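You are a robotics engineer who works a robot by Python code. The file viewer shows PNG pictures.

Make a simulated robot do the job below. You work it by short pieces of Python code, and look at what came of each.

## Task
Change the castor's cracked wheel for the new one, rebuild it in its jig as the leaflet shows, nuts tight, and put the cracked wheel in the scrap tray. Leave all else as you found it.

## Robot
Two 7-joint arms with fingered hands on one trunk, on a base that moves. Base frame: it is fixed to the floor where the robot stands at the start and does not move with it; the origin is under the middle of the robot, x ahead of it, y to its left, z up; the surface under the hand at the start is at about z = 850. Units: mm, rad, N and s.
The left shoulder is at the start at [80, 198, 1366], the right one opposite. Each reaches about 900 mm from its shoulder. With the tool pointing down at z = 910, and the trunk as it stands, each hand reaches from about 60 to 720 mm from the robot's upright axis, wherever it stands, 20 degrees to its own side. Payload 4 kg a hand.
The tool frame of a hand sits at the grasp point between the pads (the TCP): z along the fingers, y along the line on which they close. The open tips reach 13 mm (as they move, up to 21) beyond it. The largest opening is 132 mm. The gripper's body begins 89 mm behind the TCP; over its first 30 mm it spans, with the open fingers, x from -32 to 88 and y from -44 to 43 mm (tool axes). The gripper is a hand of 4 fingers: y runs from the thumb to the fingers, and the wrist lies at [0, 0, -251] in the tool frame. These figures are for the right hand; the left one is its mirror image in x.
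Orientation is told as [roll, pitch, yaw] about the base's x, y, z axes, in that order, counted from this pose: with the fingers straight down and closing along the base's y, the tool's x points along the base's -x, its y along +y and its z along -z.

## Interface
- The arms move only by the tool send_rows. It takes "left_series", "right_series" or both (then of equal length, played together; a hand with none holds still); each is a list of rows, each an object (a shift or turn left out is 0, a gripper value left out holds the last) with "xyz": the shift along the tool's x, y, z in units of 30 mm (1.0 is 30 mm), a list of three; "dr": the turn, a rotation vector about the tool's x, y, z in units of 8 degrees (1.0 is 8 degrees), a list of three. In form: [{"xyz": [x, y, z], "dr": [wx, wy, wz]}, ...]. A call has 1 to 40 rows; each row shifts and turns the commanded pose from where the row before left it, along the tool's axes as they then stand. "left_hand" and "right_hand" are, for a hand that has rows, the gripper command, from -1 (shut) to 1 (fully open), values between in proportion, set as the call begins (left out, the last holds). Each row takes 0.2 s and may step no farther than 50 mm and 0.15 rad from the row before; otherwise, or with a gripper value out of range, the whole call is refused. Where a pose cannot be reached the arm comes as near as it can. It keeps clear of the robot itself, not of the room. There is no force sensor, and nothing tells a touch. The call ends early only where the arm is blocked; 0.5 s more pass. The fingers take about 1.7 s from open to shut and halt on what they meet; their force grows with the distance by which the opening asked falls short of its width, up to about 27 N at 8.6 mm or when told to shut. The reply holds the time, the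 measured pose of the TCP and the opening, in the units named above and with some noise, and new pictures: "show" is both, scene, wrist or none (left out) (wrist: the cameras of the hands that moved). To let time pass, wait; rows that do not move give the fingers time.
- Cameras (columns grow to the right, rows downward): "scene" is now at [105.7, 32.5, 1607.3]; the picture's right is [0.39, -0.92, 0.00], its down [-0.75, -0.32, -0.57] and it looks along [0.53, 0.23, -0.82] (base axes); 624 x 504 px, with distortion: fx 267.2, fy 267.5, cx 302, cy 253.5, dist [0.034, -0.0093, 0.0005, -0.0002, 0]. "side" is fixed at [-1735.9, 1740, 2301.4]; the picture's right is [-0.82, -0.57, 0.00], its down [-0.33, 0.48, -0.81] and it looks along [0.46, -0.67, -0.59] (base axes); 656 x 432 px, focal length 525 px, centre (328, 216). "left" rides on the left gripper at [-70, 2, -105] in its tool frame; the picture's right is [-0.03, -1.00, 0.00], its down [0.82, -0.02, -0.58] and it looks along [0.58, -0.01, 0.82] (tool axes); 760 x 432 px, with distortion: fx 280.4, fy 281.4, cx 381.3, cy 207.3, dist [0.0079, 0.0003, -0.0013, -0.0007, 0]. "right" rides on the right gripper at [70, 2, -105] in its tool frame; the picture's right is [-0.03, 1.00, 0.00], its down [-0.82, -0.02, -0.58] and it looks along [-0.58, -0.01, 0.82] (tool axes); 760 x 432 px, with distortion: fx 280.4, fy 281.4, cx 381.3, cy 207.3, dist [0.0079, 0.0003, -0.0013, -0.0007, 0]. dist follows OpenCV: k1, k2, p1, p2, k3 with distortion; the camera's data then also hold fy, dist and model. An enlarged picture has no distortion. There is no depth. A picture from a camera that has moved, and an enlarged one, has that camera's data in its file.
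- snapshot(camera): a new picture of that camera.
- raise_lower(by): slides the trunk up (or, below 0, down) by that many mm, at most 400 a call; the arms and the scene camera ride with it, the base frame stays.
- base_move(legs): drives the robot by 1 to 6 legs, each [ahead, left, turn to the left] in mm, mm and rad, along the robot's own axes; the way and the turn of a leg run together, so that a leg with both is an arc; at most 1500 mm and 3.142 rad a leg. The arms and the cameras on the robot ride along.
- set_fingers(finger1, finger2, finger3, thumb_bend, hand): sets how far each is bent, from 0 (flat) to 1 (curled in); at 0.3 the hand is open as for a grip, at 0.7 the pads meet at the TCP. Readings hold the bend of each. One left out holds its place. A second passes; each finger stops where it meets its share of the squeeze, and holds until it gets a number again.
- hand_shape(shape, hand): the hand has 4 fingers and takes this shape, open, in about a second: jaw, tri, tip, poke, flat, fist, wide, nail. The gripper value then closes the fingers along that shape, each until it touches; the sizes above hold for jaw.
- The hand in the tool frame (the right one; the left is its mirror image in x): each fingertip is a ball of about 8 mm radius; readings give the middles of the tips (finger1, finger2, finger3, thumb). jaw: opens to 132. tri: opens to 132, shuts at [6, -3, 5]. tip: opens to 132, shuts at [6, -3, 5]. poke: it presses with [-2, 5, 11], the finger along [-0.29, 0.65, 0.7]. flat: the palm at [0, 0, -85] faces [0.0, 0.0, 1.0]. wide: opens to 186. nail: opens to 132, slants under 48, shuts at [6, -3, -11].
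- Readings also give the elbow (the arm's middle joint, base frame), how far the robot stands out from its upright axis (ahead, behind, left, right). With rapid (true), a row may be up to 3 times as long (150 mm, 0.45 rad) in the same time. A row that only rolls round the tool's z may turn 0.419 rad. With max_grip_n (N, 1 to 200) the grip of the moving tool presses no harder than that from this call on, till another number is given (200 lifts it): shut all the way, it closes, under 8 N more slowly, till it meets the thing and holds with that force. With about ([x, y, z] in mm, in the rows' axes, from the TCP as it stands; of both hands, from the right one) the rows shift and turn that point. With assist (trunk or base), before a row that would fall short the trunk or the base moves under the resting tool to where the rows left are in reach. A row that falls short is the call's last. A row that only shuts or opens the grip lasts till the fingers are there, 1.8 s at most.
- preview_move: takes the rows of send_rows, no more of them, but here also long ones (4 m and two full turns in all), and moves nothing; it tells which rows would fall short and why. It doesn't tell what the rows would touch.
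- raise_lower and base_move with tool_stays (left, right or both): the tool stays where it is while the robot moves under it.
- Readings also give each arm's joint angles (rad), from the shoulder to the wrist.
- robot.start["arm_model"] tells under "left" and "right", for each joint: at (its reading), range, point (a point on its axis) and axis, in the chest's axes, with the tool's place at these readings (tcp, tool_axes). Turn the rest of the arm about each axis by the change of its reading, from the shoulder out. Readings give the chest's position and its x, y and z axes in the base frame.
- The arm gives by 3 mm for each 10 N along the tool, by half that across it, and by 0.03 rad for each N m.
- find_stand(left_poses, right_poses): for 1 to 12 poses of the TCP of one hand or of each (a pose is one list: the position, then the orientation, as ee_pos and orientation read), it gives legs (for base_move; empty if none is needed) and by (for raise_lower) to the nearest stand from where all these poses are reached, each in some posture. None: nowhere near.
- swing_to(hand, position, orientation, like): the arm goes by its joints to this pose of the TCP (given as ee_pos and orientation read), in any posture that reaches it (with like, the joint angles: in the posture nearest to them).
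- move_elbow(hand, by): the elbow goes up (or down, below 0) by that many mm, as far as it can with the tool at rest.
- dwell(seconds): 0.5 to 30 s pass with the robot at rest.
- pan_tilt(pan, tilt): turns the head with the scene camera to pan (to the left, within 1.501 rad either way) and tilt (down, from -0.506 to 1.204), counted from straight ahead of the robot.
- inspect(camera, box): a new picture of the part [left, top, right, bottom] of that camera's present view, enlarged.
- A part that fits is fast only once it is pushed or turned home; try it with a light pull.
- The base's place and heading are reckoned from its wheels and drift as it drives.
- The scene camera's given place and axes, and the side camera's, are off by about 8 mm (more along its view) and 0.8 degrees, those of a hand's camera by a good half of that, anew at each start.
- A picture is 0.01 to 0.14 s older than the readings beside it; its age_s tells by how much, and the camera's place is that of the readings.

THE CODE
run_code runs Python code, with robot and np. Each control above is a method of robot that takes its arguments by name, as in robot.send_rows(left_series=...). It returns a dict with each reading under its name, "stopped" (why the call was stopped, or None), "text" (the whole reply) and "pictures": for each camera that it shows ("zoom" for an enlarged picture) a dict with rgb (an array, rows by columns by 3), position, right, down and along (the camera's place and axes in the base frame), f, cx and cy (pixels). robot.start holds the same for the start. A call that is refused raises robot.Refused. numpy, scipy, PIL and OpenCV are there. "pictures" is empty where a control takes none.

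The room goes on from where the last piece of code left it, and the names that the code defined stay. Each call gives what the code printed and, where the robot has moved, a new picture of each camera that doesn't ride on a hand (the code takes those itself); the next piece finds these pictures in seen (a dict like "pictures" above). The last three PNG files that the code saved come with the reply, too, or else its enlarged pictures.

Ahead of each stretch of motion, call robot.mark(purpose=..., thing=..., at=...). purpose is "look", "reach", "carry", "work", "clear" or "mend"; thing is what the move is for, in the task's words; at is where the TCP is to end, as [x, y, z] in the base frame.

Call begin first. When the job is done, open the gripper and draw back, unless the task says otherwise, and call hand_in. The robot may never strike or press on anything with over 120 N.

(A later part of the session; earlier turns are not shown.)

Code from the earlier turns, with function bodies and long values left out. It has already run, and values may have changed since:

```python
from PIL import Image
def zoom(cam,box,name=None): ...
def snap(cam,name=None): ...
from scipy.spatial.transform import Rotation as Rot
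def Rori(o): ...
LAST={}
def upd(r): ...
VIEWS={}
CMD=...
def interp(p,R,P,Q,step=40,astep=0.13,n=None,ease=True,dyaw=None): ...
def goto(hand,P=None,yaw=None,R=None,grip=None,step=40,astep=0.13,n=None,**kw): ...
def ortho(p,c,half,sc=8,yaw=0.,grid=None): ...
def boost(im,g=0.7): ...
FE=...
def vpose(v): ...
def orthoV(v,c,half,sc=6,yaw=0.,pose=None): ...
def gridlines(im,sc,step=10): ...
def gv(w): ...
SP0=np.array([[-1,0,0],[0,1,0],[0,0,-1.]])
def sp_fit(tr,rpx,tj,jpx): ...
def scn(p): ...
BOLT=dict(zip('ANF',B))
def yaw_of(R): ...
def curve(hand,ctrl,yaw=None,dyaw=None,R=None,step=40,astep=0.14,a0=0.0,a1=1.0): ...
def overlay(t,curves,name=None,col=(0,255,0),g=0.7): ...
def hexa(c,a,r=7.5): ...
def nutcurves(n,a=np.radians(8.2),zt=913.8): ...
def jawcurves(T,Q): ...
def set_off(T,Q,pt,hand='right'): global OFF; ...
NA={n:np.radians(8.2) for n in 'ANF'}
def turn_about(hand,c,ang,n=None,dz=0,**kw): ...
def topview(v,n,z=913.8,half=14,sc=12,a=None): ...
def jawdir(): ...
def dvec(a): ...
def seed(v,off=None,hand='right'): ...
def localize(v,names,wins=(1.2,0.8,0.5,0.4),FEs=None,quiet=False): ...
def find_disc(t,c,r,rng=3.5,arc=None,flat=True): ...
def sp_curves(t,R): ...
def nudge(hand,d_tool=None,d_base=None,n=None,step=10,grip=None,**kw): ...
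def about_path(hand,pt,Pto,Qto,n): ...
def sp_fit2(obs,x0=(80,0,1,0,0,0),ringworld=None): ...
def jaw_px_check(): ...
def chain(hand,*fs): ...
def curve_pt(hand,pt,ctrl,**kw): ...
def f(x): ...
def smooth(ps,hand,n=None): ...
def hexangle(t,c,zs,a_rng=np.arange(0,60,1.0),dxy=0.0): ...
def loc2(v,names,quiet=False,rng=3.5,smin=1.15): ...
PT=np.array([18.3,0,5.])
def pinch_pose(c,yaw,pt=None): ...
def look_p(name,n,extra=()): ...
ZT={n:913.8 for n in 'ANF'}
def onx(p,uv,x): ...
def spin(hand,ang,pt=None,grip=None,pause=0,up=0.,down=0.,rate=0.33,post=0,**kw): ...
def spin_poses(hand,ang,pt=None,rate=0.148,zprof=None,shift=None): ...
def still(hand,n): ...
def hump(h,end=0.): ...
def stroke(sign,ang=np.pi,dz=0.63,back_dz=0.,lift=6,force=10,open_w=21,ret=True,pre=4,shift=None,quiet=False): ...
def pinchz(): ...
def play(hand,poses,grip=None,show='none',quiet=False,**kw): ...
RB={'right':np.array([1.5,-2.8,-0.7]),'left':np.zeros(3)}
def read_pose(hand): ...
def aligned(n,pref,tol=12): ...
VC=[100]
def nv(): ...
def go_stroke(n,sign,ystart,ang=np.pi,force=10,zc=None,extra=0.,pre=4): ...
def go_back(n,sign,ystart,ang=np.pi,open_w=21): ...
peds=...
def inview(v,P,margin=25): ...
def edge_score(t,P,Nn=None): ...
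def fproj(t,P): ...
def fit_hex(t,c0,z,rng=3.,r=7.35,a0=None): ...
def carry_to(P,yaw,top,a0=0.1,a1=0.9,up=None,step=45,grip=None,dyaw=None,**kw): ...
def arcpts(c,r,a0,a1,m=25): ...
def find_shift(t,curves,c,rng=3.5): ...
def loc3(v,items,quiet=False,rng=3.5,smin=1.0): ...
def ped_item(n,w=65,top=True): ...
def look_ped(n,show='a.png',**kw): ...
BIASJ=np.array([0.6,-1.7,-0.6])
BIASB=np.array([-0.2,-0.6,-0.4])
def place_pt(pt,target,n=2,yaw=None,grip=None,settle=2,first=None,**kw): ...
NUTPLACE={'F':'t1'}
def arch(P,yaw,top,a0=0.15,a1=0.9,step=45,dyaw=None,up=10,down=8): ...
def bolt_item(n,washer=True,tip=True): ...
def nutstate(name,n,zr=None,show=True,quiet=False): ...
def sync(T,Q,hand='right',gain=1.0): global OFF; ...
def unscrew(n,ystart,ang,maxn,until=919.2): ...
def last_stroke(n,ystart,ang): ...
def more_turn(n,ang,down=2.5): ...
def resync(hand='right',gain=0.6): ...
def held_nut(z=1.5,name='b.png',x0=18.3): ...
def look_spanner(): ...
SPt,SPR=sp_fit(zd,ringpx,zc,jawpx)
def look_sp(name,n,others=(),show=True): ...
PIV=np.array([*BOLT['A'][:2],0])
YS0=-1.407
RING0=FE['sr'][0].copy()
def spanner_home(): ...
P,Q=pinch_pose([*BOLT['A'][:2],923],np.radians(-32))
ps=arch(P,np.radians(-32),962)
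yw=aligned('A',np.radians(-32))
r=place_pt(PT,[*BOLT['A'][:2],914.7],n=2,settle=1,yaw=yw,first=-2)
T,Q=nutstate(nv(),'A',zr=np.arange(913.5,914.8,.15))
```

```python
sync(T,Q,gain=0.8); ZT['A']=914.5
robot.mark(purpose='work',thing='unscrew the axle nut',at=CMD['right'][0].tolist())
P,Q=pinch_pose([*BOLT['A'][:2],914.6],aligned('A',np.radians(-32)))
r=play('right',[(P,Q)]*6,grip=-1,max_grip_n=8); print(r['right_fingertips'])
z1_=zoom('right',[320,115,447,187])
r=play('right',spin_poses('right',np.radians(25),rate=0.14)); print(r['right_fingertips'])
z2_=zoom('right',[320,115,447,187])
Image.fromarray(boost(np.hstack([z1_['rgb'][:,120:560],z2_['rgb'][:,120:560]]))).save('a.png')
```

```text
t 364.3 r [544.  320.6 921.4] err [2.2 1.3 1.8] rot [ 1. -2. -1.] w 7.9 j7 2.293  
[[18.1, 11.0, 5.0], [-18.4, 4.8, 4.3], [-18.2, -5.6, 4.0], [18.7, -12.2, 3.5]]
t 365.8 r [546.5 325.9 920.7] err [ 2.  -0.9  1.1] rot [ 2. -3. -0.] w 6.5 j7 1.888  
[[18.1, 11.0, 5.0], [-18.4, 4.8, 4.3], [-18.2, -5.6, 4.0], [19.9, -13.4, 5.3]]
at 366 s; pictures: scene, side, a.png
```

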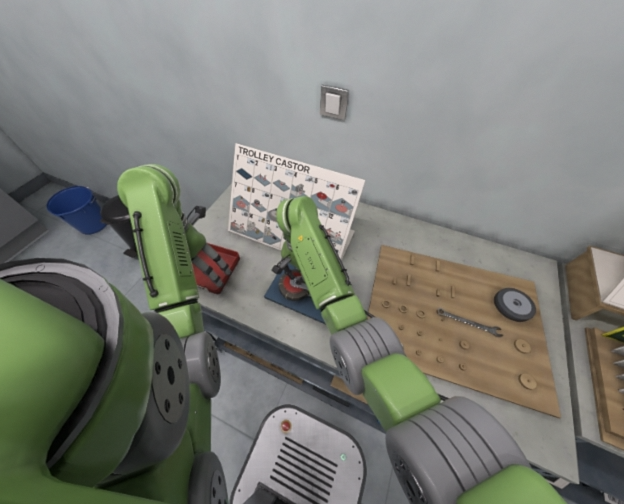

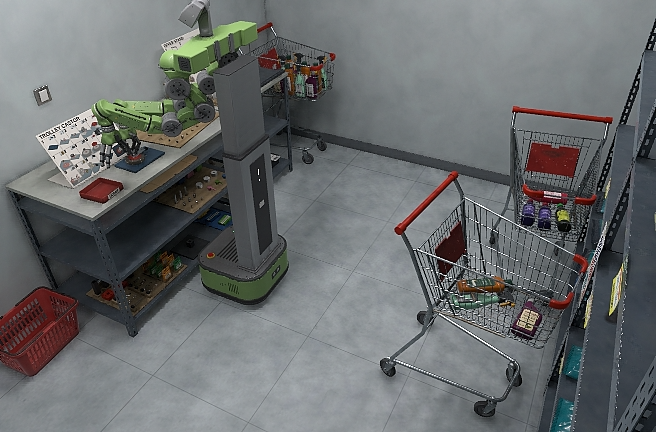

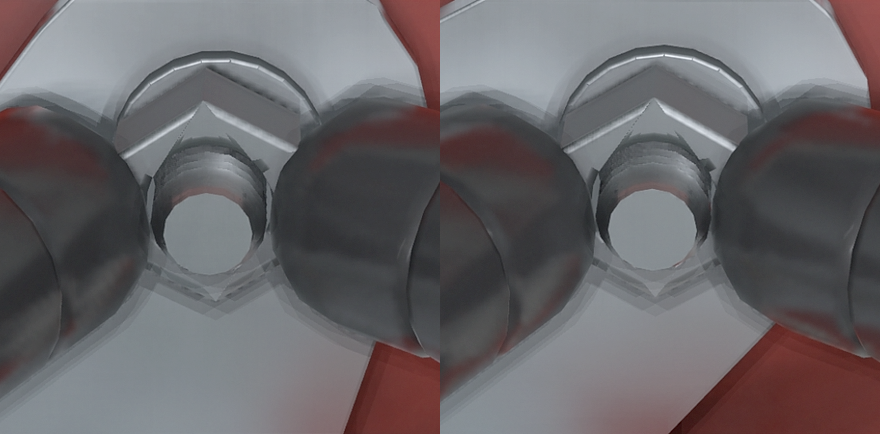

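```python
YA=np.radians(-33)
r=play('right',spin_poses('right',np.radians(155),rate=0.3,zprof=lambda a:0.5*a),rapid=True); print(r['right_fingertips'])
ZT['A']+=0.63
def go_back(n,sign,ystart,ang=np.pi,open_w=21):
    z=max(914.4 if n!='A' else 914.7,ZT[n]-3.25-0.4); p,R=CMD['right']; c=p+R@PT
    ps=still('right',2)+spin_poses('right',-sign*ang,rate=0.36,zprof=hump(max(0.,920.5-z) if n!='A' else 1.,z-c[2]))
    return play('right',ps+[ps[-1]],grip=gv(open_w),rapid=True,quiet=True)
def go_stroke(n,sign,ystart,ang=np.pi,force=10,zc=None,extra=0.,pre=5):
    z=max(914.4 if n!='A' else 914.7,ZT[n]-3.25-0.4) if zc is None else zc
    P,Q=pinch_pose([*BOLT[n][:2],z],aligned(n,ystart))
    ps=chain('right',lambda:interp(*CMD['right'],P,Q,n=2),lambda:still('right',pre-2),lambda:spin_poses('right',sign*ang,rate=0.3,zprof=lambda a:sign*1.25*ang/2/np.pi*a+extra*max(0,a-0.7)/0.3))
    r=play('right',ps,grip=-1,max_grip_n=force,rapid=True,quiet=True); tips=r['right_fingertips']
    ZT[n]+=sign*1.25*ang/2/np.pi; NA[n]+=sign*ang
    print('  stroke t %.0f'%r['time_s'],'pinch',tips[0],tips[3],'err',(read_pose('right')[0]-CMD['right'][0]).round(1))
    r['lost']=(tips[0][1]-tips[3][1])<14
    return r
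def unscrew(n,ystart,ang,maxn,until=919.2):
    for i in range(maxn):
        r=go_stroke(n,+1,ystart,ang,force=8)
        if r['stopped'] or r['lost']: return False
        r=go_back(n,+1,ystart,ang)
        if r['stopped']: return False
        z0=ZT[n]; T,Q=nutstate(nv(),n,quiet=True,zr=np.arange(z0-1.4,z0+0.3,.15)); sync(T,Q,gain=0.7); ZT[n]=0.5*(ZT[n]+z0)
        if not VIEWS['w%d'%VC[0]]['obs']: return False
        if ZT[n]>until: return True
    return False
r=go_back('A',+1,YA); T,Q=nutstate(nv(),'A',quiet=True,zr=np.arange(914,915.5,.15)); sync(T,Q,gain=0.7)
print(unscrew('A',YA,np.pi,3))
```

```text
t 368.6 r [511.3 339.5 920.7] err [0.2 0.2 0.6] rot [-3. -1.  5.] w 6.4 j7 -0.761  
[[18.1, 11.0, 5.0], [-18.4, 4.8, 4.3], [-18.2, -5.6, 4.0], [18.2, -12.0, 5.5]]
hex score 2.4 angle 26 top 915.00 nut centre in tool [19.   0.8  8.1] found [2.2]
  stroke t 376 pinch [17.9, 11.9, 5.5] [18.5, -11.6, 5.2] err [-0.4  1.6  0.8]
hex score 2.3 angle 15 top 916.27 nut centre in tool [17.7 -0.6  7.6] found [2.7]
  stroke t 384 pinch [17.9, 13.4, 4.3] [19.1, -11.6, 4.8] err [0.7 1.  0.2]
hex score 2.5 angle 6 top 916.62 nut centre in tool [18.6  0.5  5.8] found [2.5]
  stroke t 393 pinch [17.1, 12.6, 4.9] [19.6, -11.2, 5.2] err [0.9 0.6 2.9]
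hex score 2.7 angle 8 top 916.97 nut centre in tool [19.6 -1.9  7.8] found [2.3]
False
at 396 s; pictures: scene, side, a.png
```

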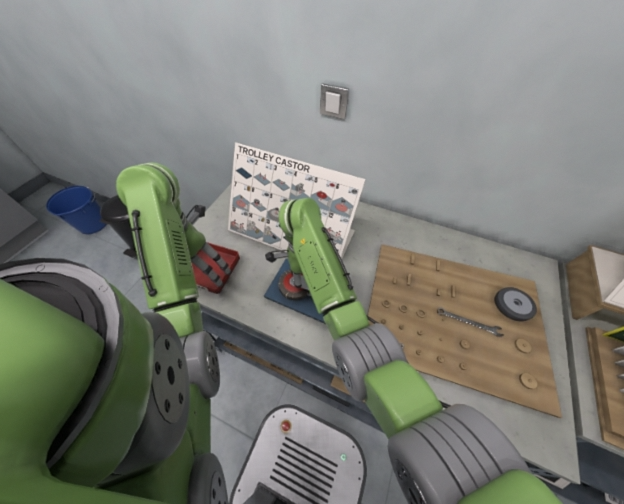

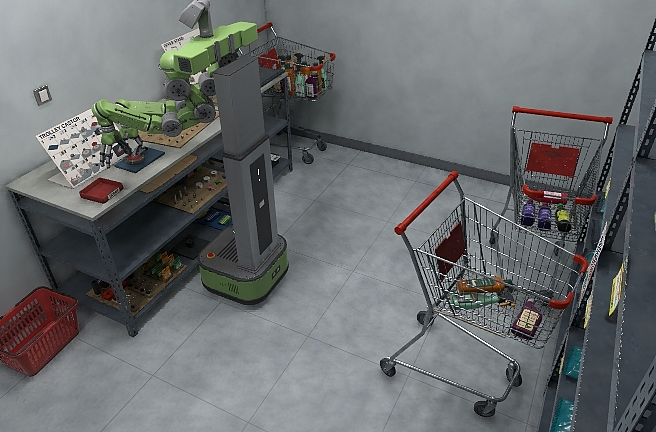

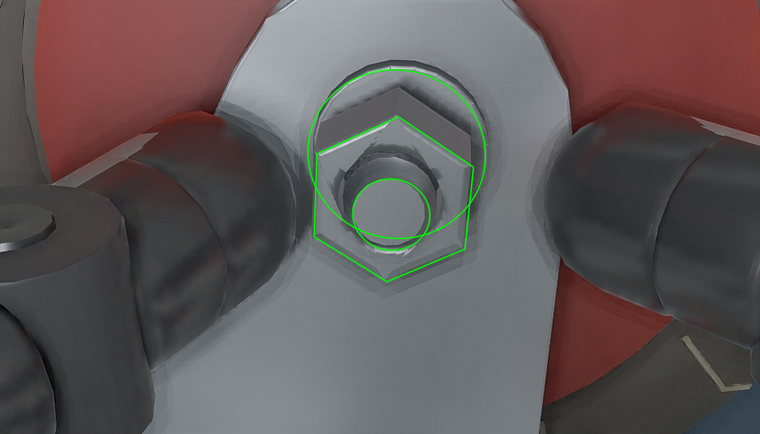

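```python
YA=np.radians(-52)
unscrew('A',YA,np.radians(300),3,until=925)
print(ZT['A'])
```

```text
stroke t 402 pinch [17.9, 11.2, 4.8] [18.8, -13.1, 3.9] err [1.2 0.8 0.7]
hex score 1.5 angle 16 top 918.79 nut centre in tool [19.1 -0.1  5.3] found [2.3]
  stroke t 412 pinch [18.0, 12.3, 3.6] [19.2, -12.2, 3.3] err [-0.6  0.3  1.5]
hex score 2.3 angle 18 top 919.71 nut centre in tool [18.   0.2  4. ] found [2.4]
  stroke t 422 pinch [18.3, 11.7, 5.1] [18.6, -13.8, 5.1] err [1.5 1.5 2.2]
hex score 1.9 angle 11 top 920.85 nut centre in tool [17.9  0.6  5. ] found [2.3]
920.7499999999993
at 427 s; pictures: scene, side, a.png
```

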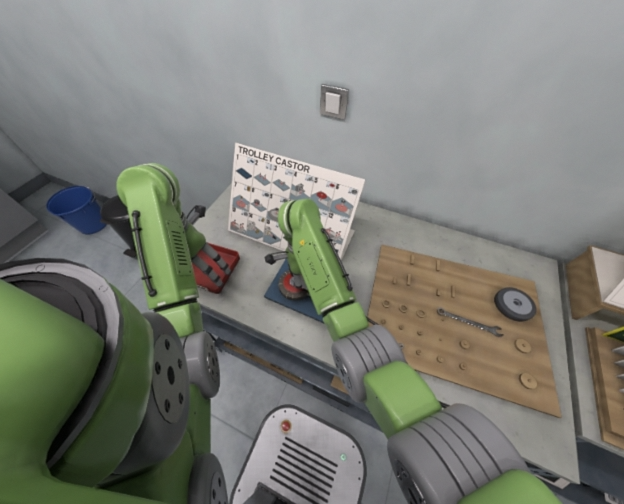

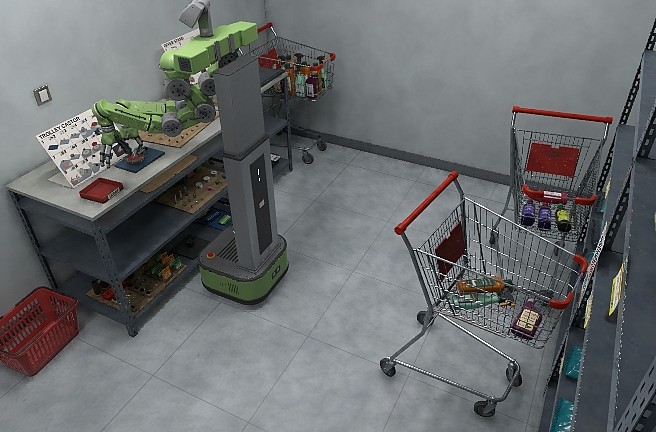

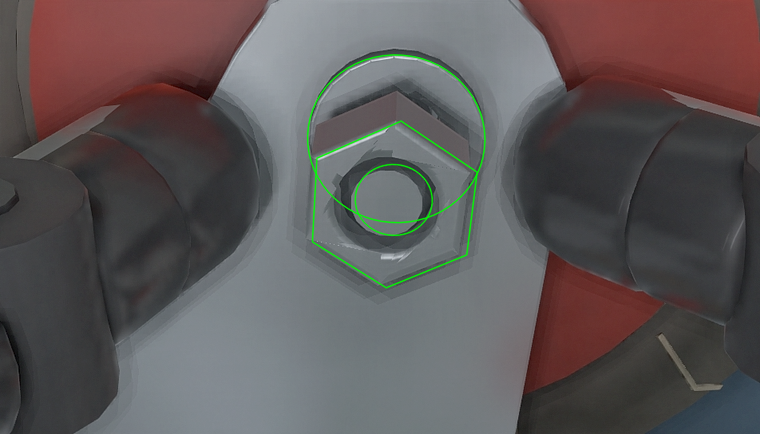

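```python
ZT['A']=920.0
last_stroke('A',YA,np.radians(240))
```

```text
stroke t 431 pinch [18.3, 11.6, 4.2] [18.5, -13.8, 3.9] err [0.6 1.8 0.6]
t 432.3 r [508.2 326.1 924.5] err [-0.3  0.3 -1.2] rot [3. 3. 3.] w 8.6 j7 -1.585  
[[18.3, 11.6, 4.2], [-17.4, 2.2, 3.3], [-18.2, -5.5, 3.8], [18.5, -13.8, 3.9]]
at 432 s; pictures: scene, side, a.png
```

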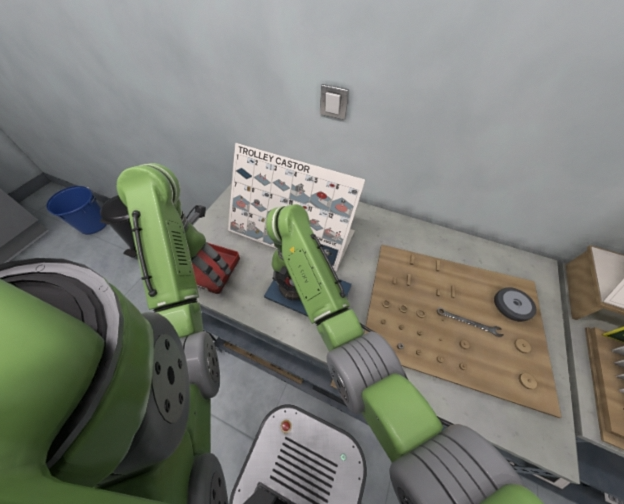

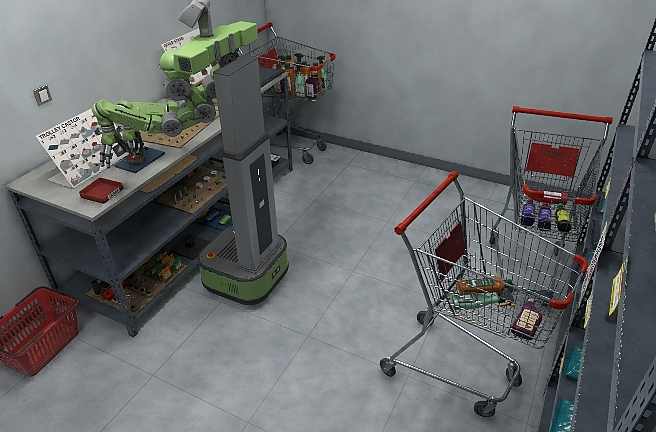

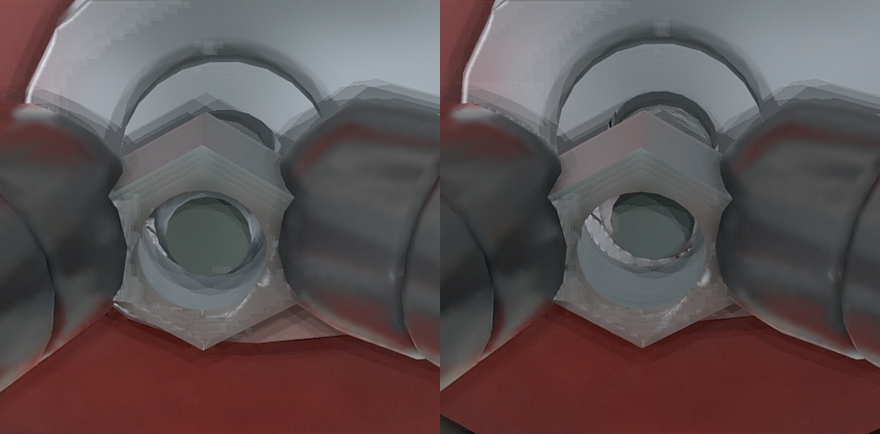

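```python
def servo(look,pt,target,hover,tol=0.7,maxit=3,gain=0.85):
    """keep pt 'hover' above target and centre it from the pictures; returns the last pose"""
    for it in range(maxit+1):
        T,Q=look(); e=T+Q@pt-np.array(target); print('   servo error',e.round(2))
        sync(T,Q,gain=gain)
        if np.linalg.norm(e[:2])<tol or it==maxit: return T,Q,e
        place_pt(pt,np.array(target)+[0,0,hover],n=1,settle=2,quiet=True)
HN=held_nut(1.5,None); resync()
ypl=np.radians(130); Q=Rori([0,0,ypl]); tg=np.array([*peds['t3'],869.8]); Pp=tg-Q@HN
robot.mark(purpose='carry',thing='axle nut to its pedestal',at=Pp.tolist())
ps=arch(Pp+[0,0,10],ypl,950,up=10,down=8)
r=play('right',ps+[ps[-1]]*3)
BIAS=BIASB; HN=held_nut(1.5)
T,Q,e=servo(lambda:look_ped('t3'),HN,tg,7,tol=0.9)
```

```text
held nut top [18.15 -0.8   1.5 ] angle 2 score 1.6
t 436.3 r [531.6 -40.5 884.5] err [ 2.3  1.  -0. ] rot [ 1. -1.  5.] w 7.6 j7 -1.47  
held nut top [18.7  -1.45  1.5 ] angle 2 score 2.3
w149 TCP [530.07 -43.07 885.16] off [ 0.75 -1.56  0.61] bias [-0.56 -4.3  -2.1 ] res [('t3', 1.6, [0.2, -0.2])]
   servo error [ 1.67 -1.49 10.6 ]
w150 TCP [528.54 -41.72 882.23] off [ 0.12 -0.17  0.68] bias [-0.07 -3.84 -2.05] res [('t3', 1.5, [0.2, -0.2])]
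   servo error [ 0.11 -0.19  7.72]
at 437 s; pictures: scene, side, b.png, a.png
```

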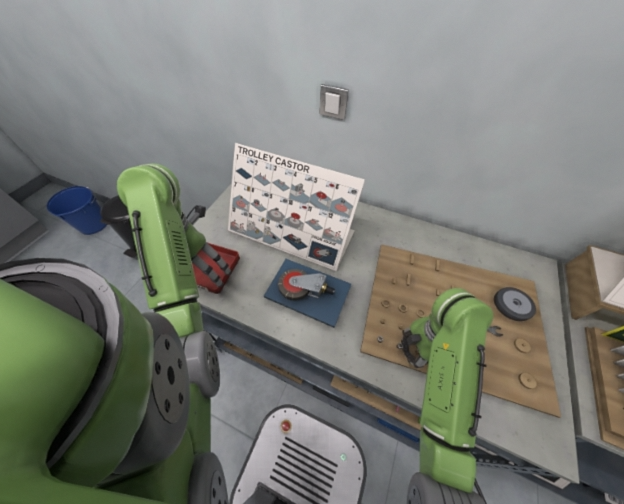

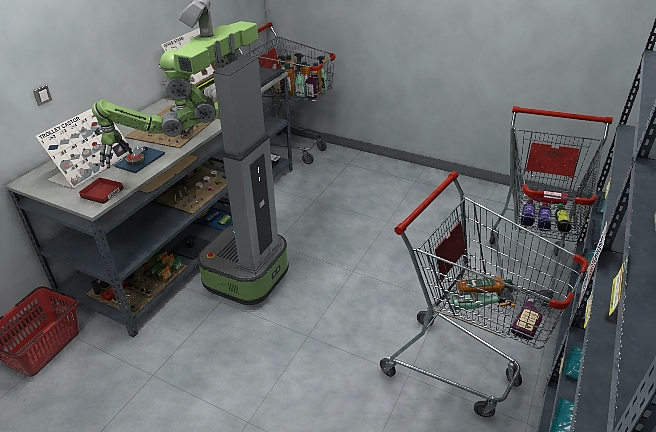

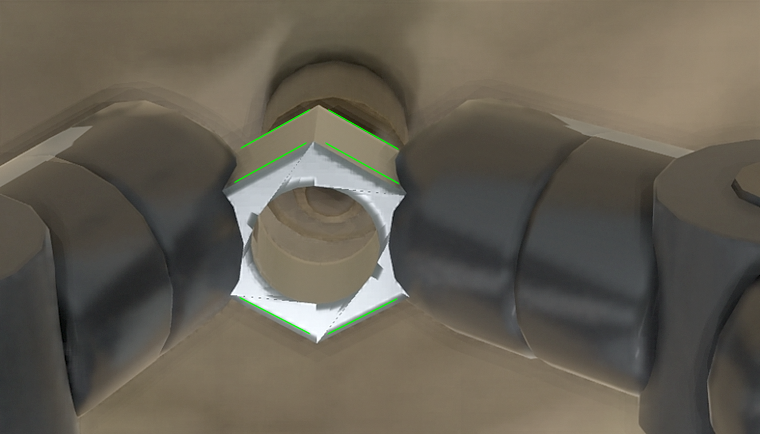

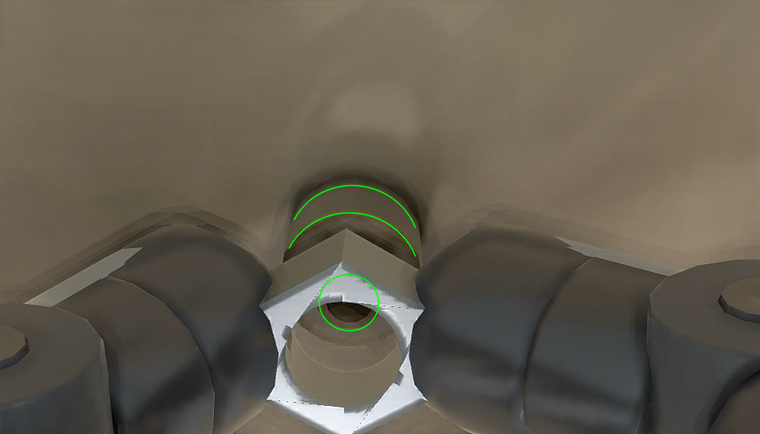

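```python
r=place_pt(HN,tg+[0,0,0.],n=2,settle=1)
T,Q=look_ped('t3',top=False); print(T+Q@HN-tg); held_nut(1.5)
```

```text
t 437.9 r [530.6 -39.9 876.8] err [2.1 1.7 2.3] rot [ 2. -2.  3.] w 7.6 j7 -1.419  
w151 TCP [527.71 -40.36 875.03] off [-0.73  1.18  0.48] bias [-0.3  -3.05 -1.53] res [('t3', 1.7, [0.2, -0.2])]
[-0.69  1.21  0.49]
held nut top [18.6  -1.55  1.5 ] angle 2 score 2.5
at 438 s; pictures: scene, side, a.png, b.png
```

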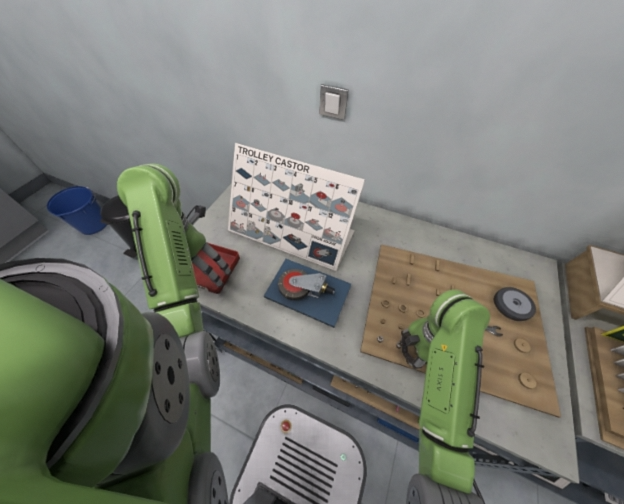

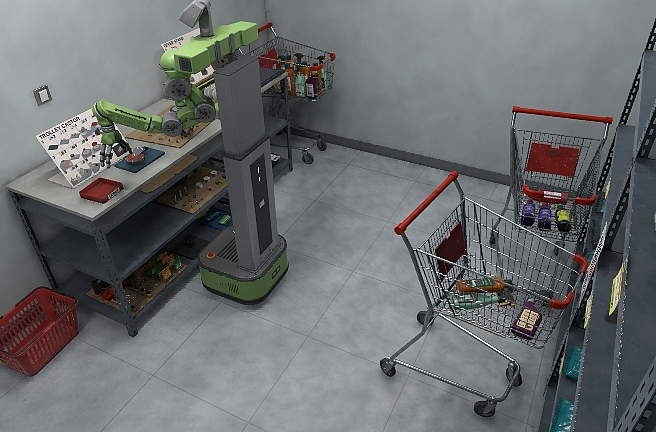

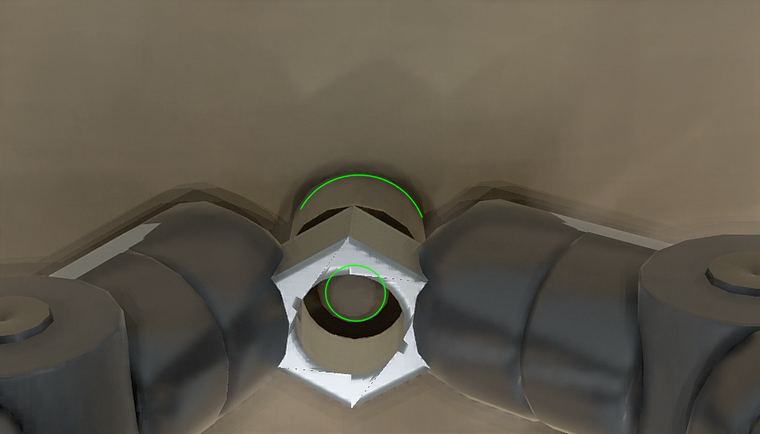

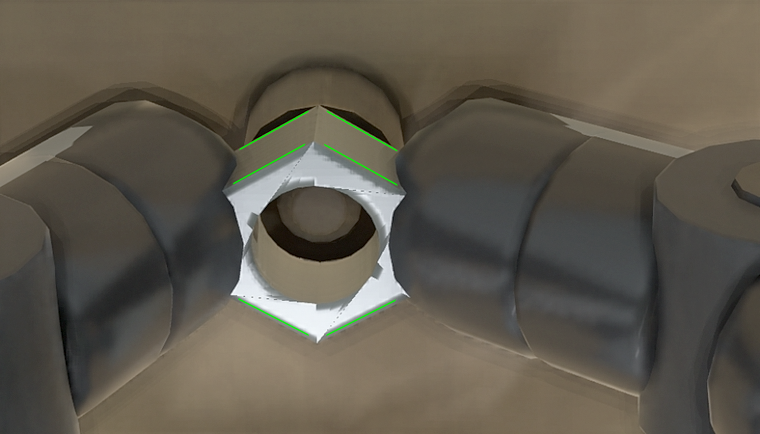

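```python
r=nudge('right',d_base=[0,0,-1.3],n=1)
robot.mark(purpose='clear',thing='axle nut',at=(CMD['right'][0]+[0,20,50]).tolist())
r=play('right',still('right',2),grip=gv(21))
zoom('right',[320,115,447,187],'a.png'); NUTPLACE['A']='t3'
r=nudge('right',d_base=[0,10,55],n=2)
r=upd(robot.hand_shape(shape='nail',hand='right')); print(r['right_fingertips'],r['right_bend'],r['right_grip_width'])
zJ4=scn(zoom('scene',[272,262,334,312],'b.png'))
Image.fromarray(gridlines(boost(ortho(zJ4,[550,298,905.7],60,9)),9)).save('c.png')
```

```text
t 438.4 r [530.4 -38.8 875.6] err [1.9 2.8 2.4] rot [ 4. -3.  1.] w 7.6 j7 -1.415  
t 440.1 r [528.9 -40.2 874.8] err [0.4 1.4 1.6] rot [ 3. -2. -1.] w 22.6 j7 -1.415  
t 441.6 r [529.7 -28.9 929.5] err [1.2 2.7 1.3] rot [1. 1. 2.] w 21.0 j7 -1.616  
[[18.3, 73.1, 6.2], [-18.7, 72.5, 5.8], [-18.3, -71.9, 6.1], [18.5, -72.5, 6.1]] [0.31, 0.31, 0.31, 0.33] 122.9
at 443 s; pictures: scene, side, a.png, b.png, c.png
```

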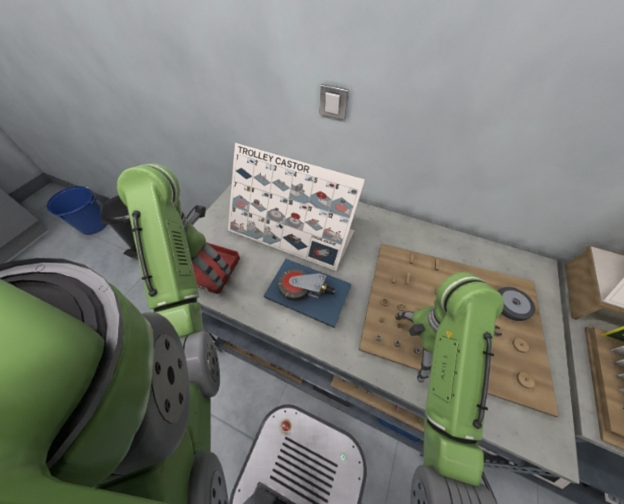

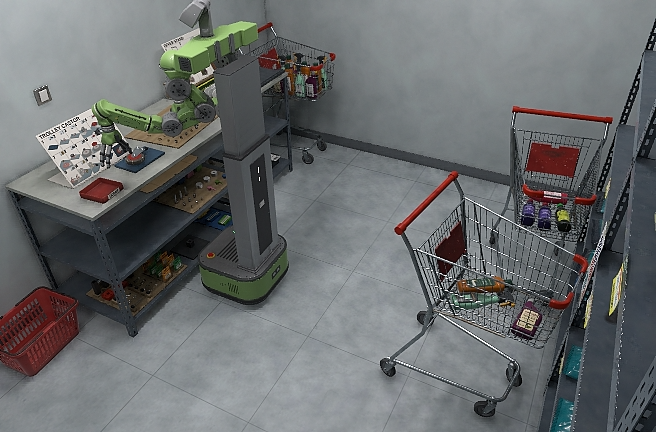

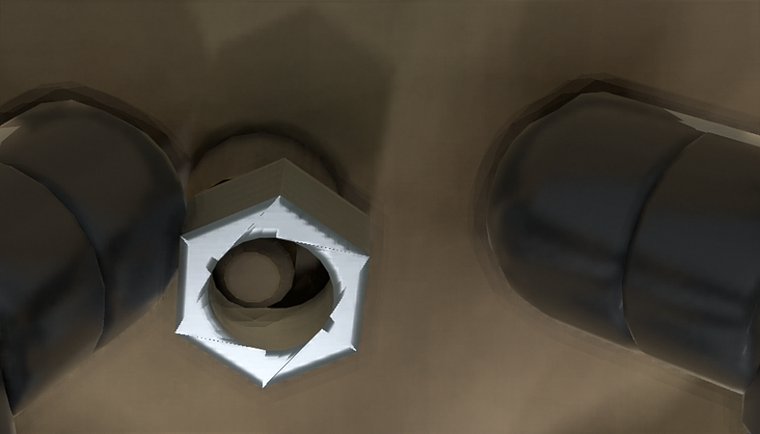

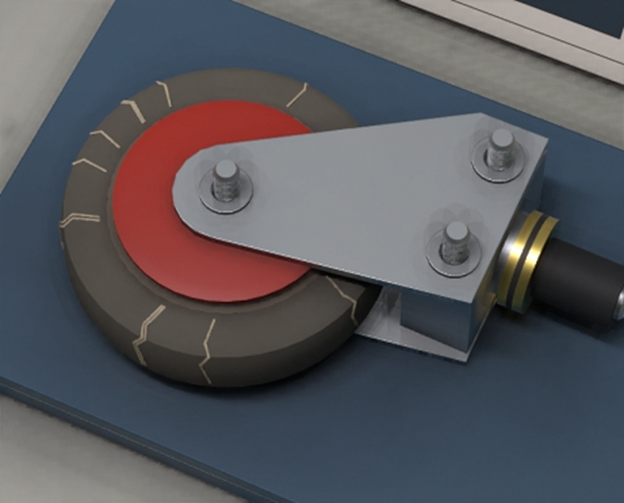

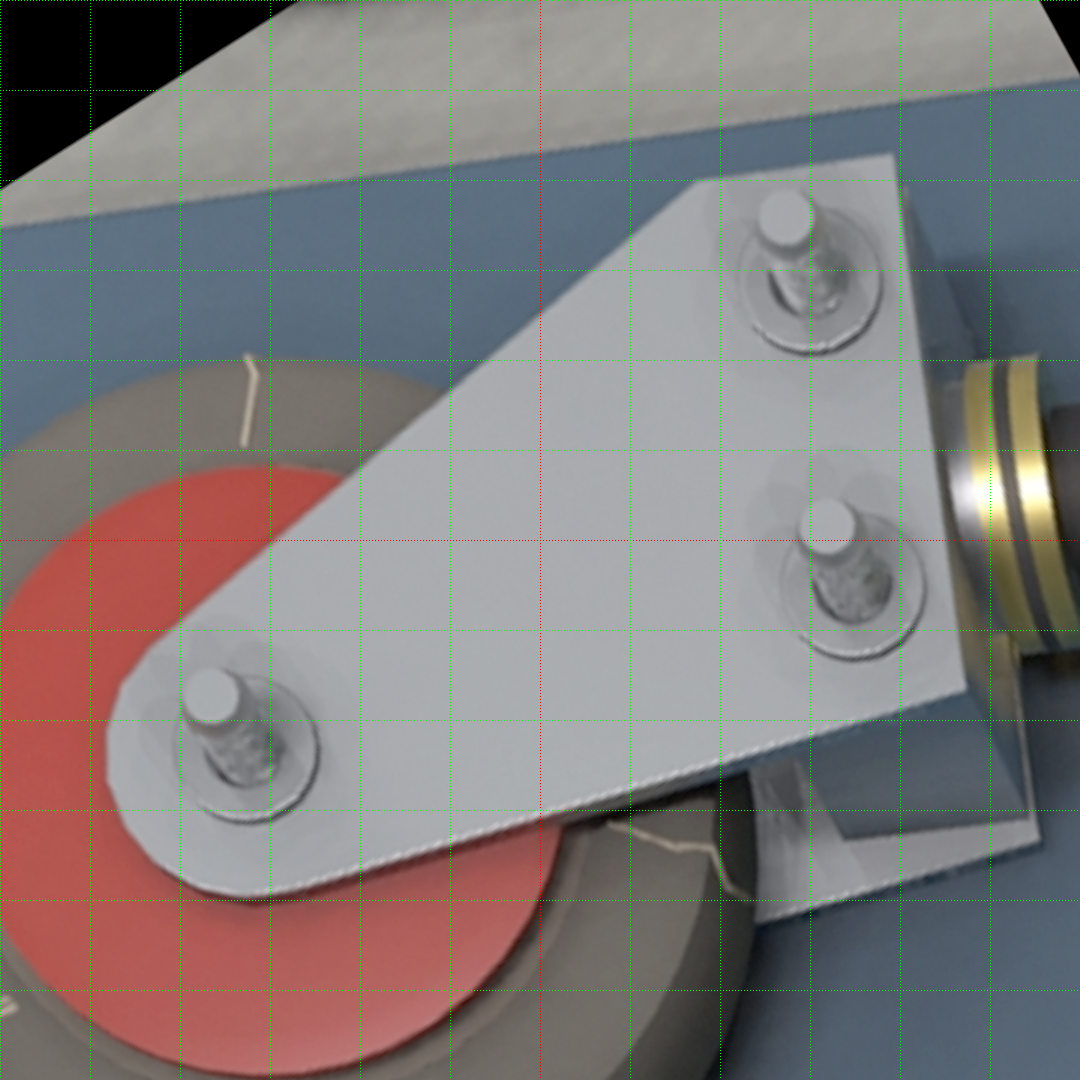

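```python
s=snap('scene','scene.png')
r=snap('right','right.png')
l=snap('left','left.png')
for k,v in LAST.items(): print(k,v)
```

```text
stopped None
time_s 442.5
left_ee_pos [373.1, 520.9, 1032.3]
left_orientation [-0.001, 0.002, 0.158]
left_grip_width 132.0
left_shape jaw
left_bend [0.3, 0.3, 0.3, 0.3]
left_fingertips [[-18.1, 73.6, 4.3], [17.5, 73.8, 5.1], [18.2, -74.6, 5.0], [-17.8, -74.9, 5.3]]
left_joint angles [0.707, -0.646, 1.676, 1.025, 1.859, 2.848, 2.723]
left_elbow [184.0, 302.5, 1173.1]
right_ee_pos [528.5, -27.4, 929.5]
right_orientation [0.001, -0.001, 2.273]
right_grip_width 122.9
right_shape nail
right_bend [0.31, 0.31, 0.31, 0.33]
right_fingertips [[18.3, 73.1, 6.2], [-18.7, 72.5, 5.8], [-18.3, -71.9, 6.1], [18.5, -72.5, 6.1]]
right_joint angles [-0.164, -0.37, 0.848, 1.567, 1.906, 2.798, -1.614]
right_elbow [253.2, -118.1, 1076.4]
trunk travel left (down, up) [-773.0, 67.0]
robot x, y, heading [96.3, 46.6, 0.158]
stands out [498.0, 275.0, 507.0, 275.0]
chest position [100.5, 48.8, 1363.5]
chest axes [[0.9876, 0.1569, -0.0012], [-0.1569, 0.9876, -0.0006], [0.0011, 0.0007, 1.0]]
head pan, tilt [0.405, 0.958]
left hand out of reach, approached as far as the arm can row 1
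right joints allow a turn about the tool's z of [4.538, -1.745]
at 443 s; pictures: scene.png, right.png, left.png
```

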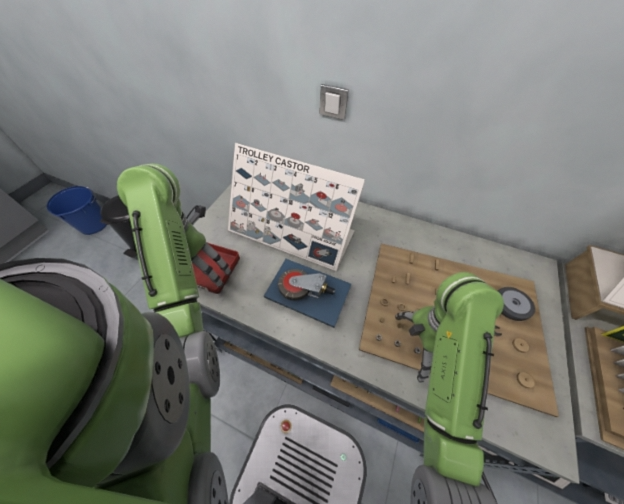

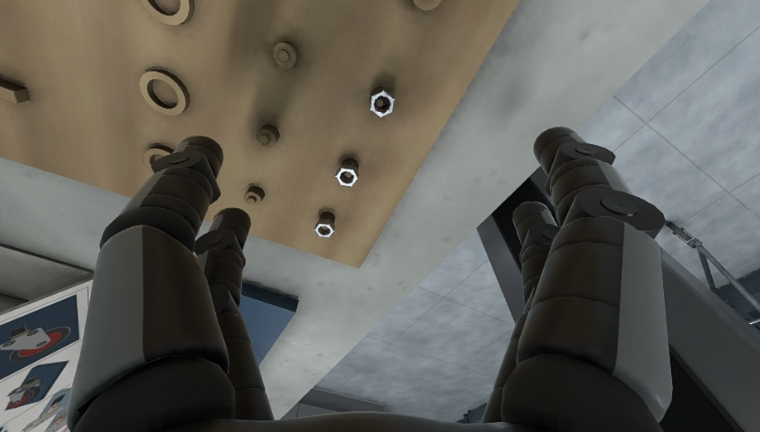

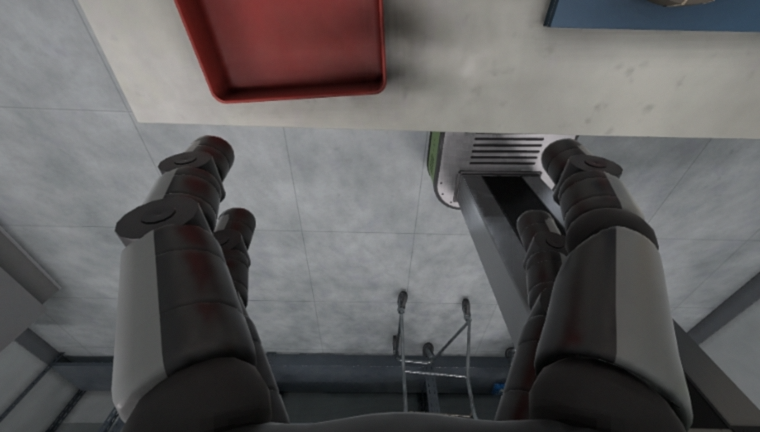

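```python
for v in ['v1','v2','v3','v4','v5']:
    if v in VIEWS:
        p=vpose(v); print(v,p[0].round(1),p[1][:,2].round(2),len(VIEWS[v]['tiles']))
ims=[]
for v,nm in zip(['v3','v4','v5'],['a.png','b.png','c.png']):
    im=gridlines(boost(orthoV(v,[680,-120,860],290,sc=1.7)),1.7,50); Image.fromarray(im).save(nm)
```

```text
v1 [ 570.8   -8.5 1197.1] [ 0.58 -0.02 -0.81] 12
v2 [ 570.5   -7.6 1197.6] [ 0.58 -0.02 -0.81] 12
v3 [ 599.1 -114.4 1123.8] [ 0.48  0.33 -0.81] 16
v4 [ 660.3 -195.3 1078.2] [ 0.18  0.56 -0.81] 16
v5 [ 690.6  -52.7 1023.2] [ 0.06 -0.58 -0.82] 16
at 443 s; pictures: a.png, b.png, c.png
```

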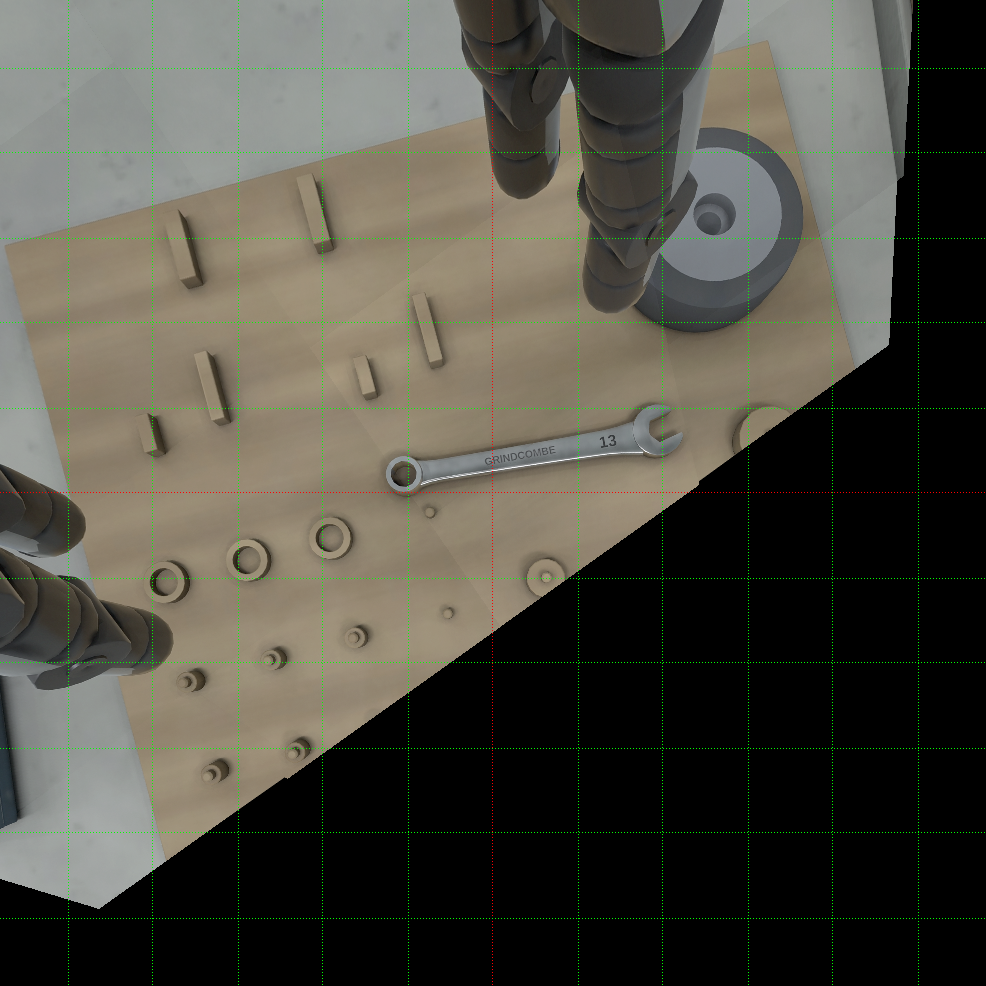

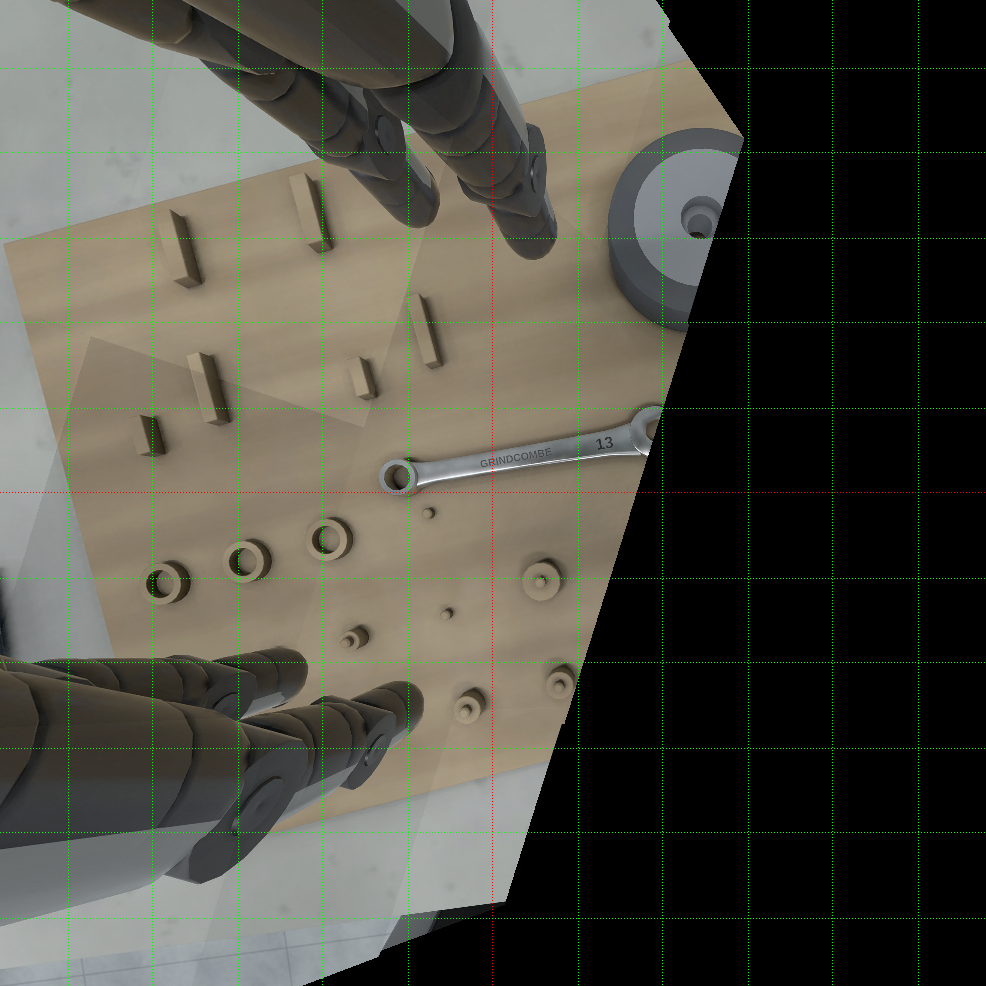

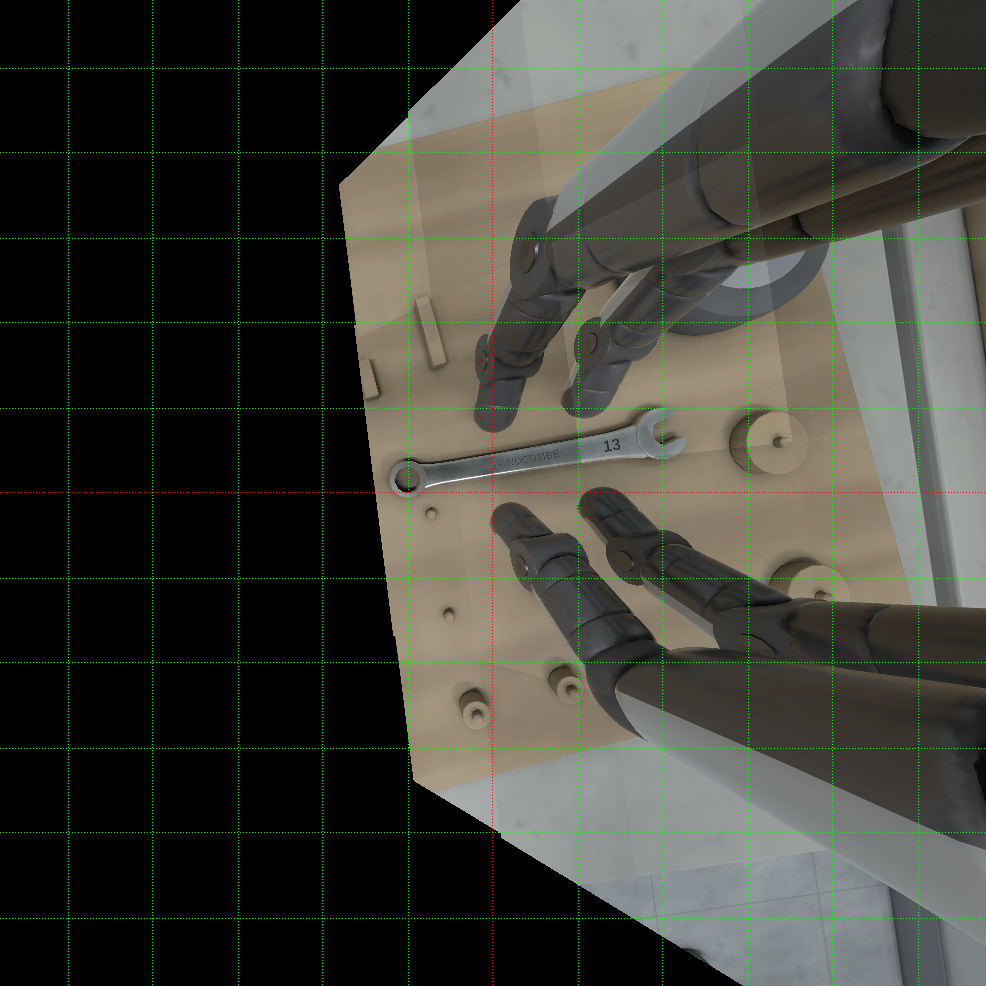

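```python
def tileims(vs,c,half,sc,yaw=0.,step=10):
    return np.hstack([gridlines(boost(orthoV(v,c,half,sc=sc,yaw=yaw)),sc,step) for v in vs])
Image.fromarray(np.vstack([tileims(['v1','v3','v4'],[726,62,z],50,5,np.radians(15)) for z in (860,868)])).save('a.png')
Image.fromarray(np.vstack([tileims(['v1','v3','v4'],[815,-232,z],70,3.6,0) for z in (890,896)])).save('b.png')
z=zoom('scene',[255,250,359,334],'c.png')
```

```text
at 443 s; pictures: a.png, b.png, c.png
```

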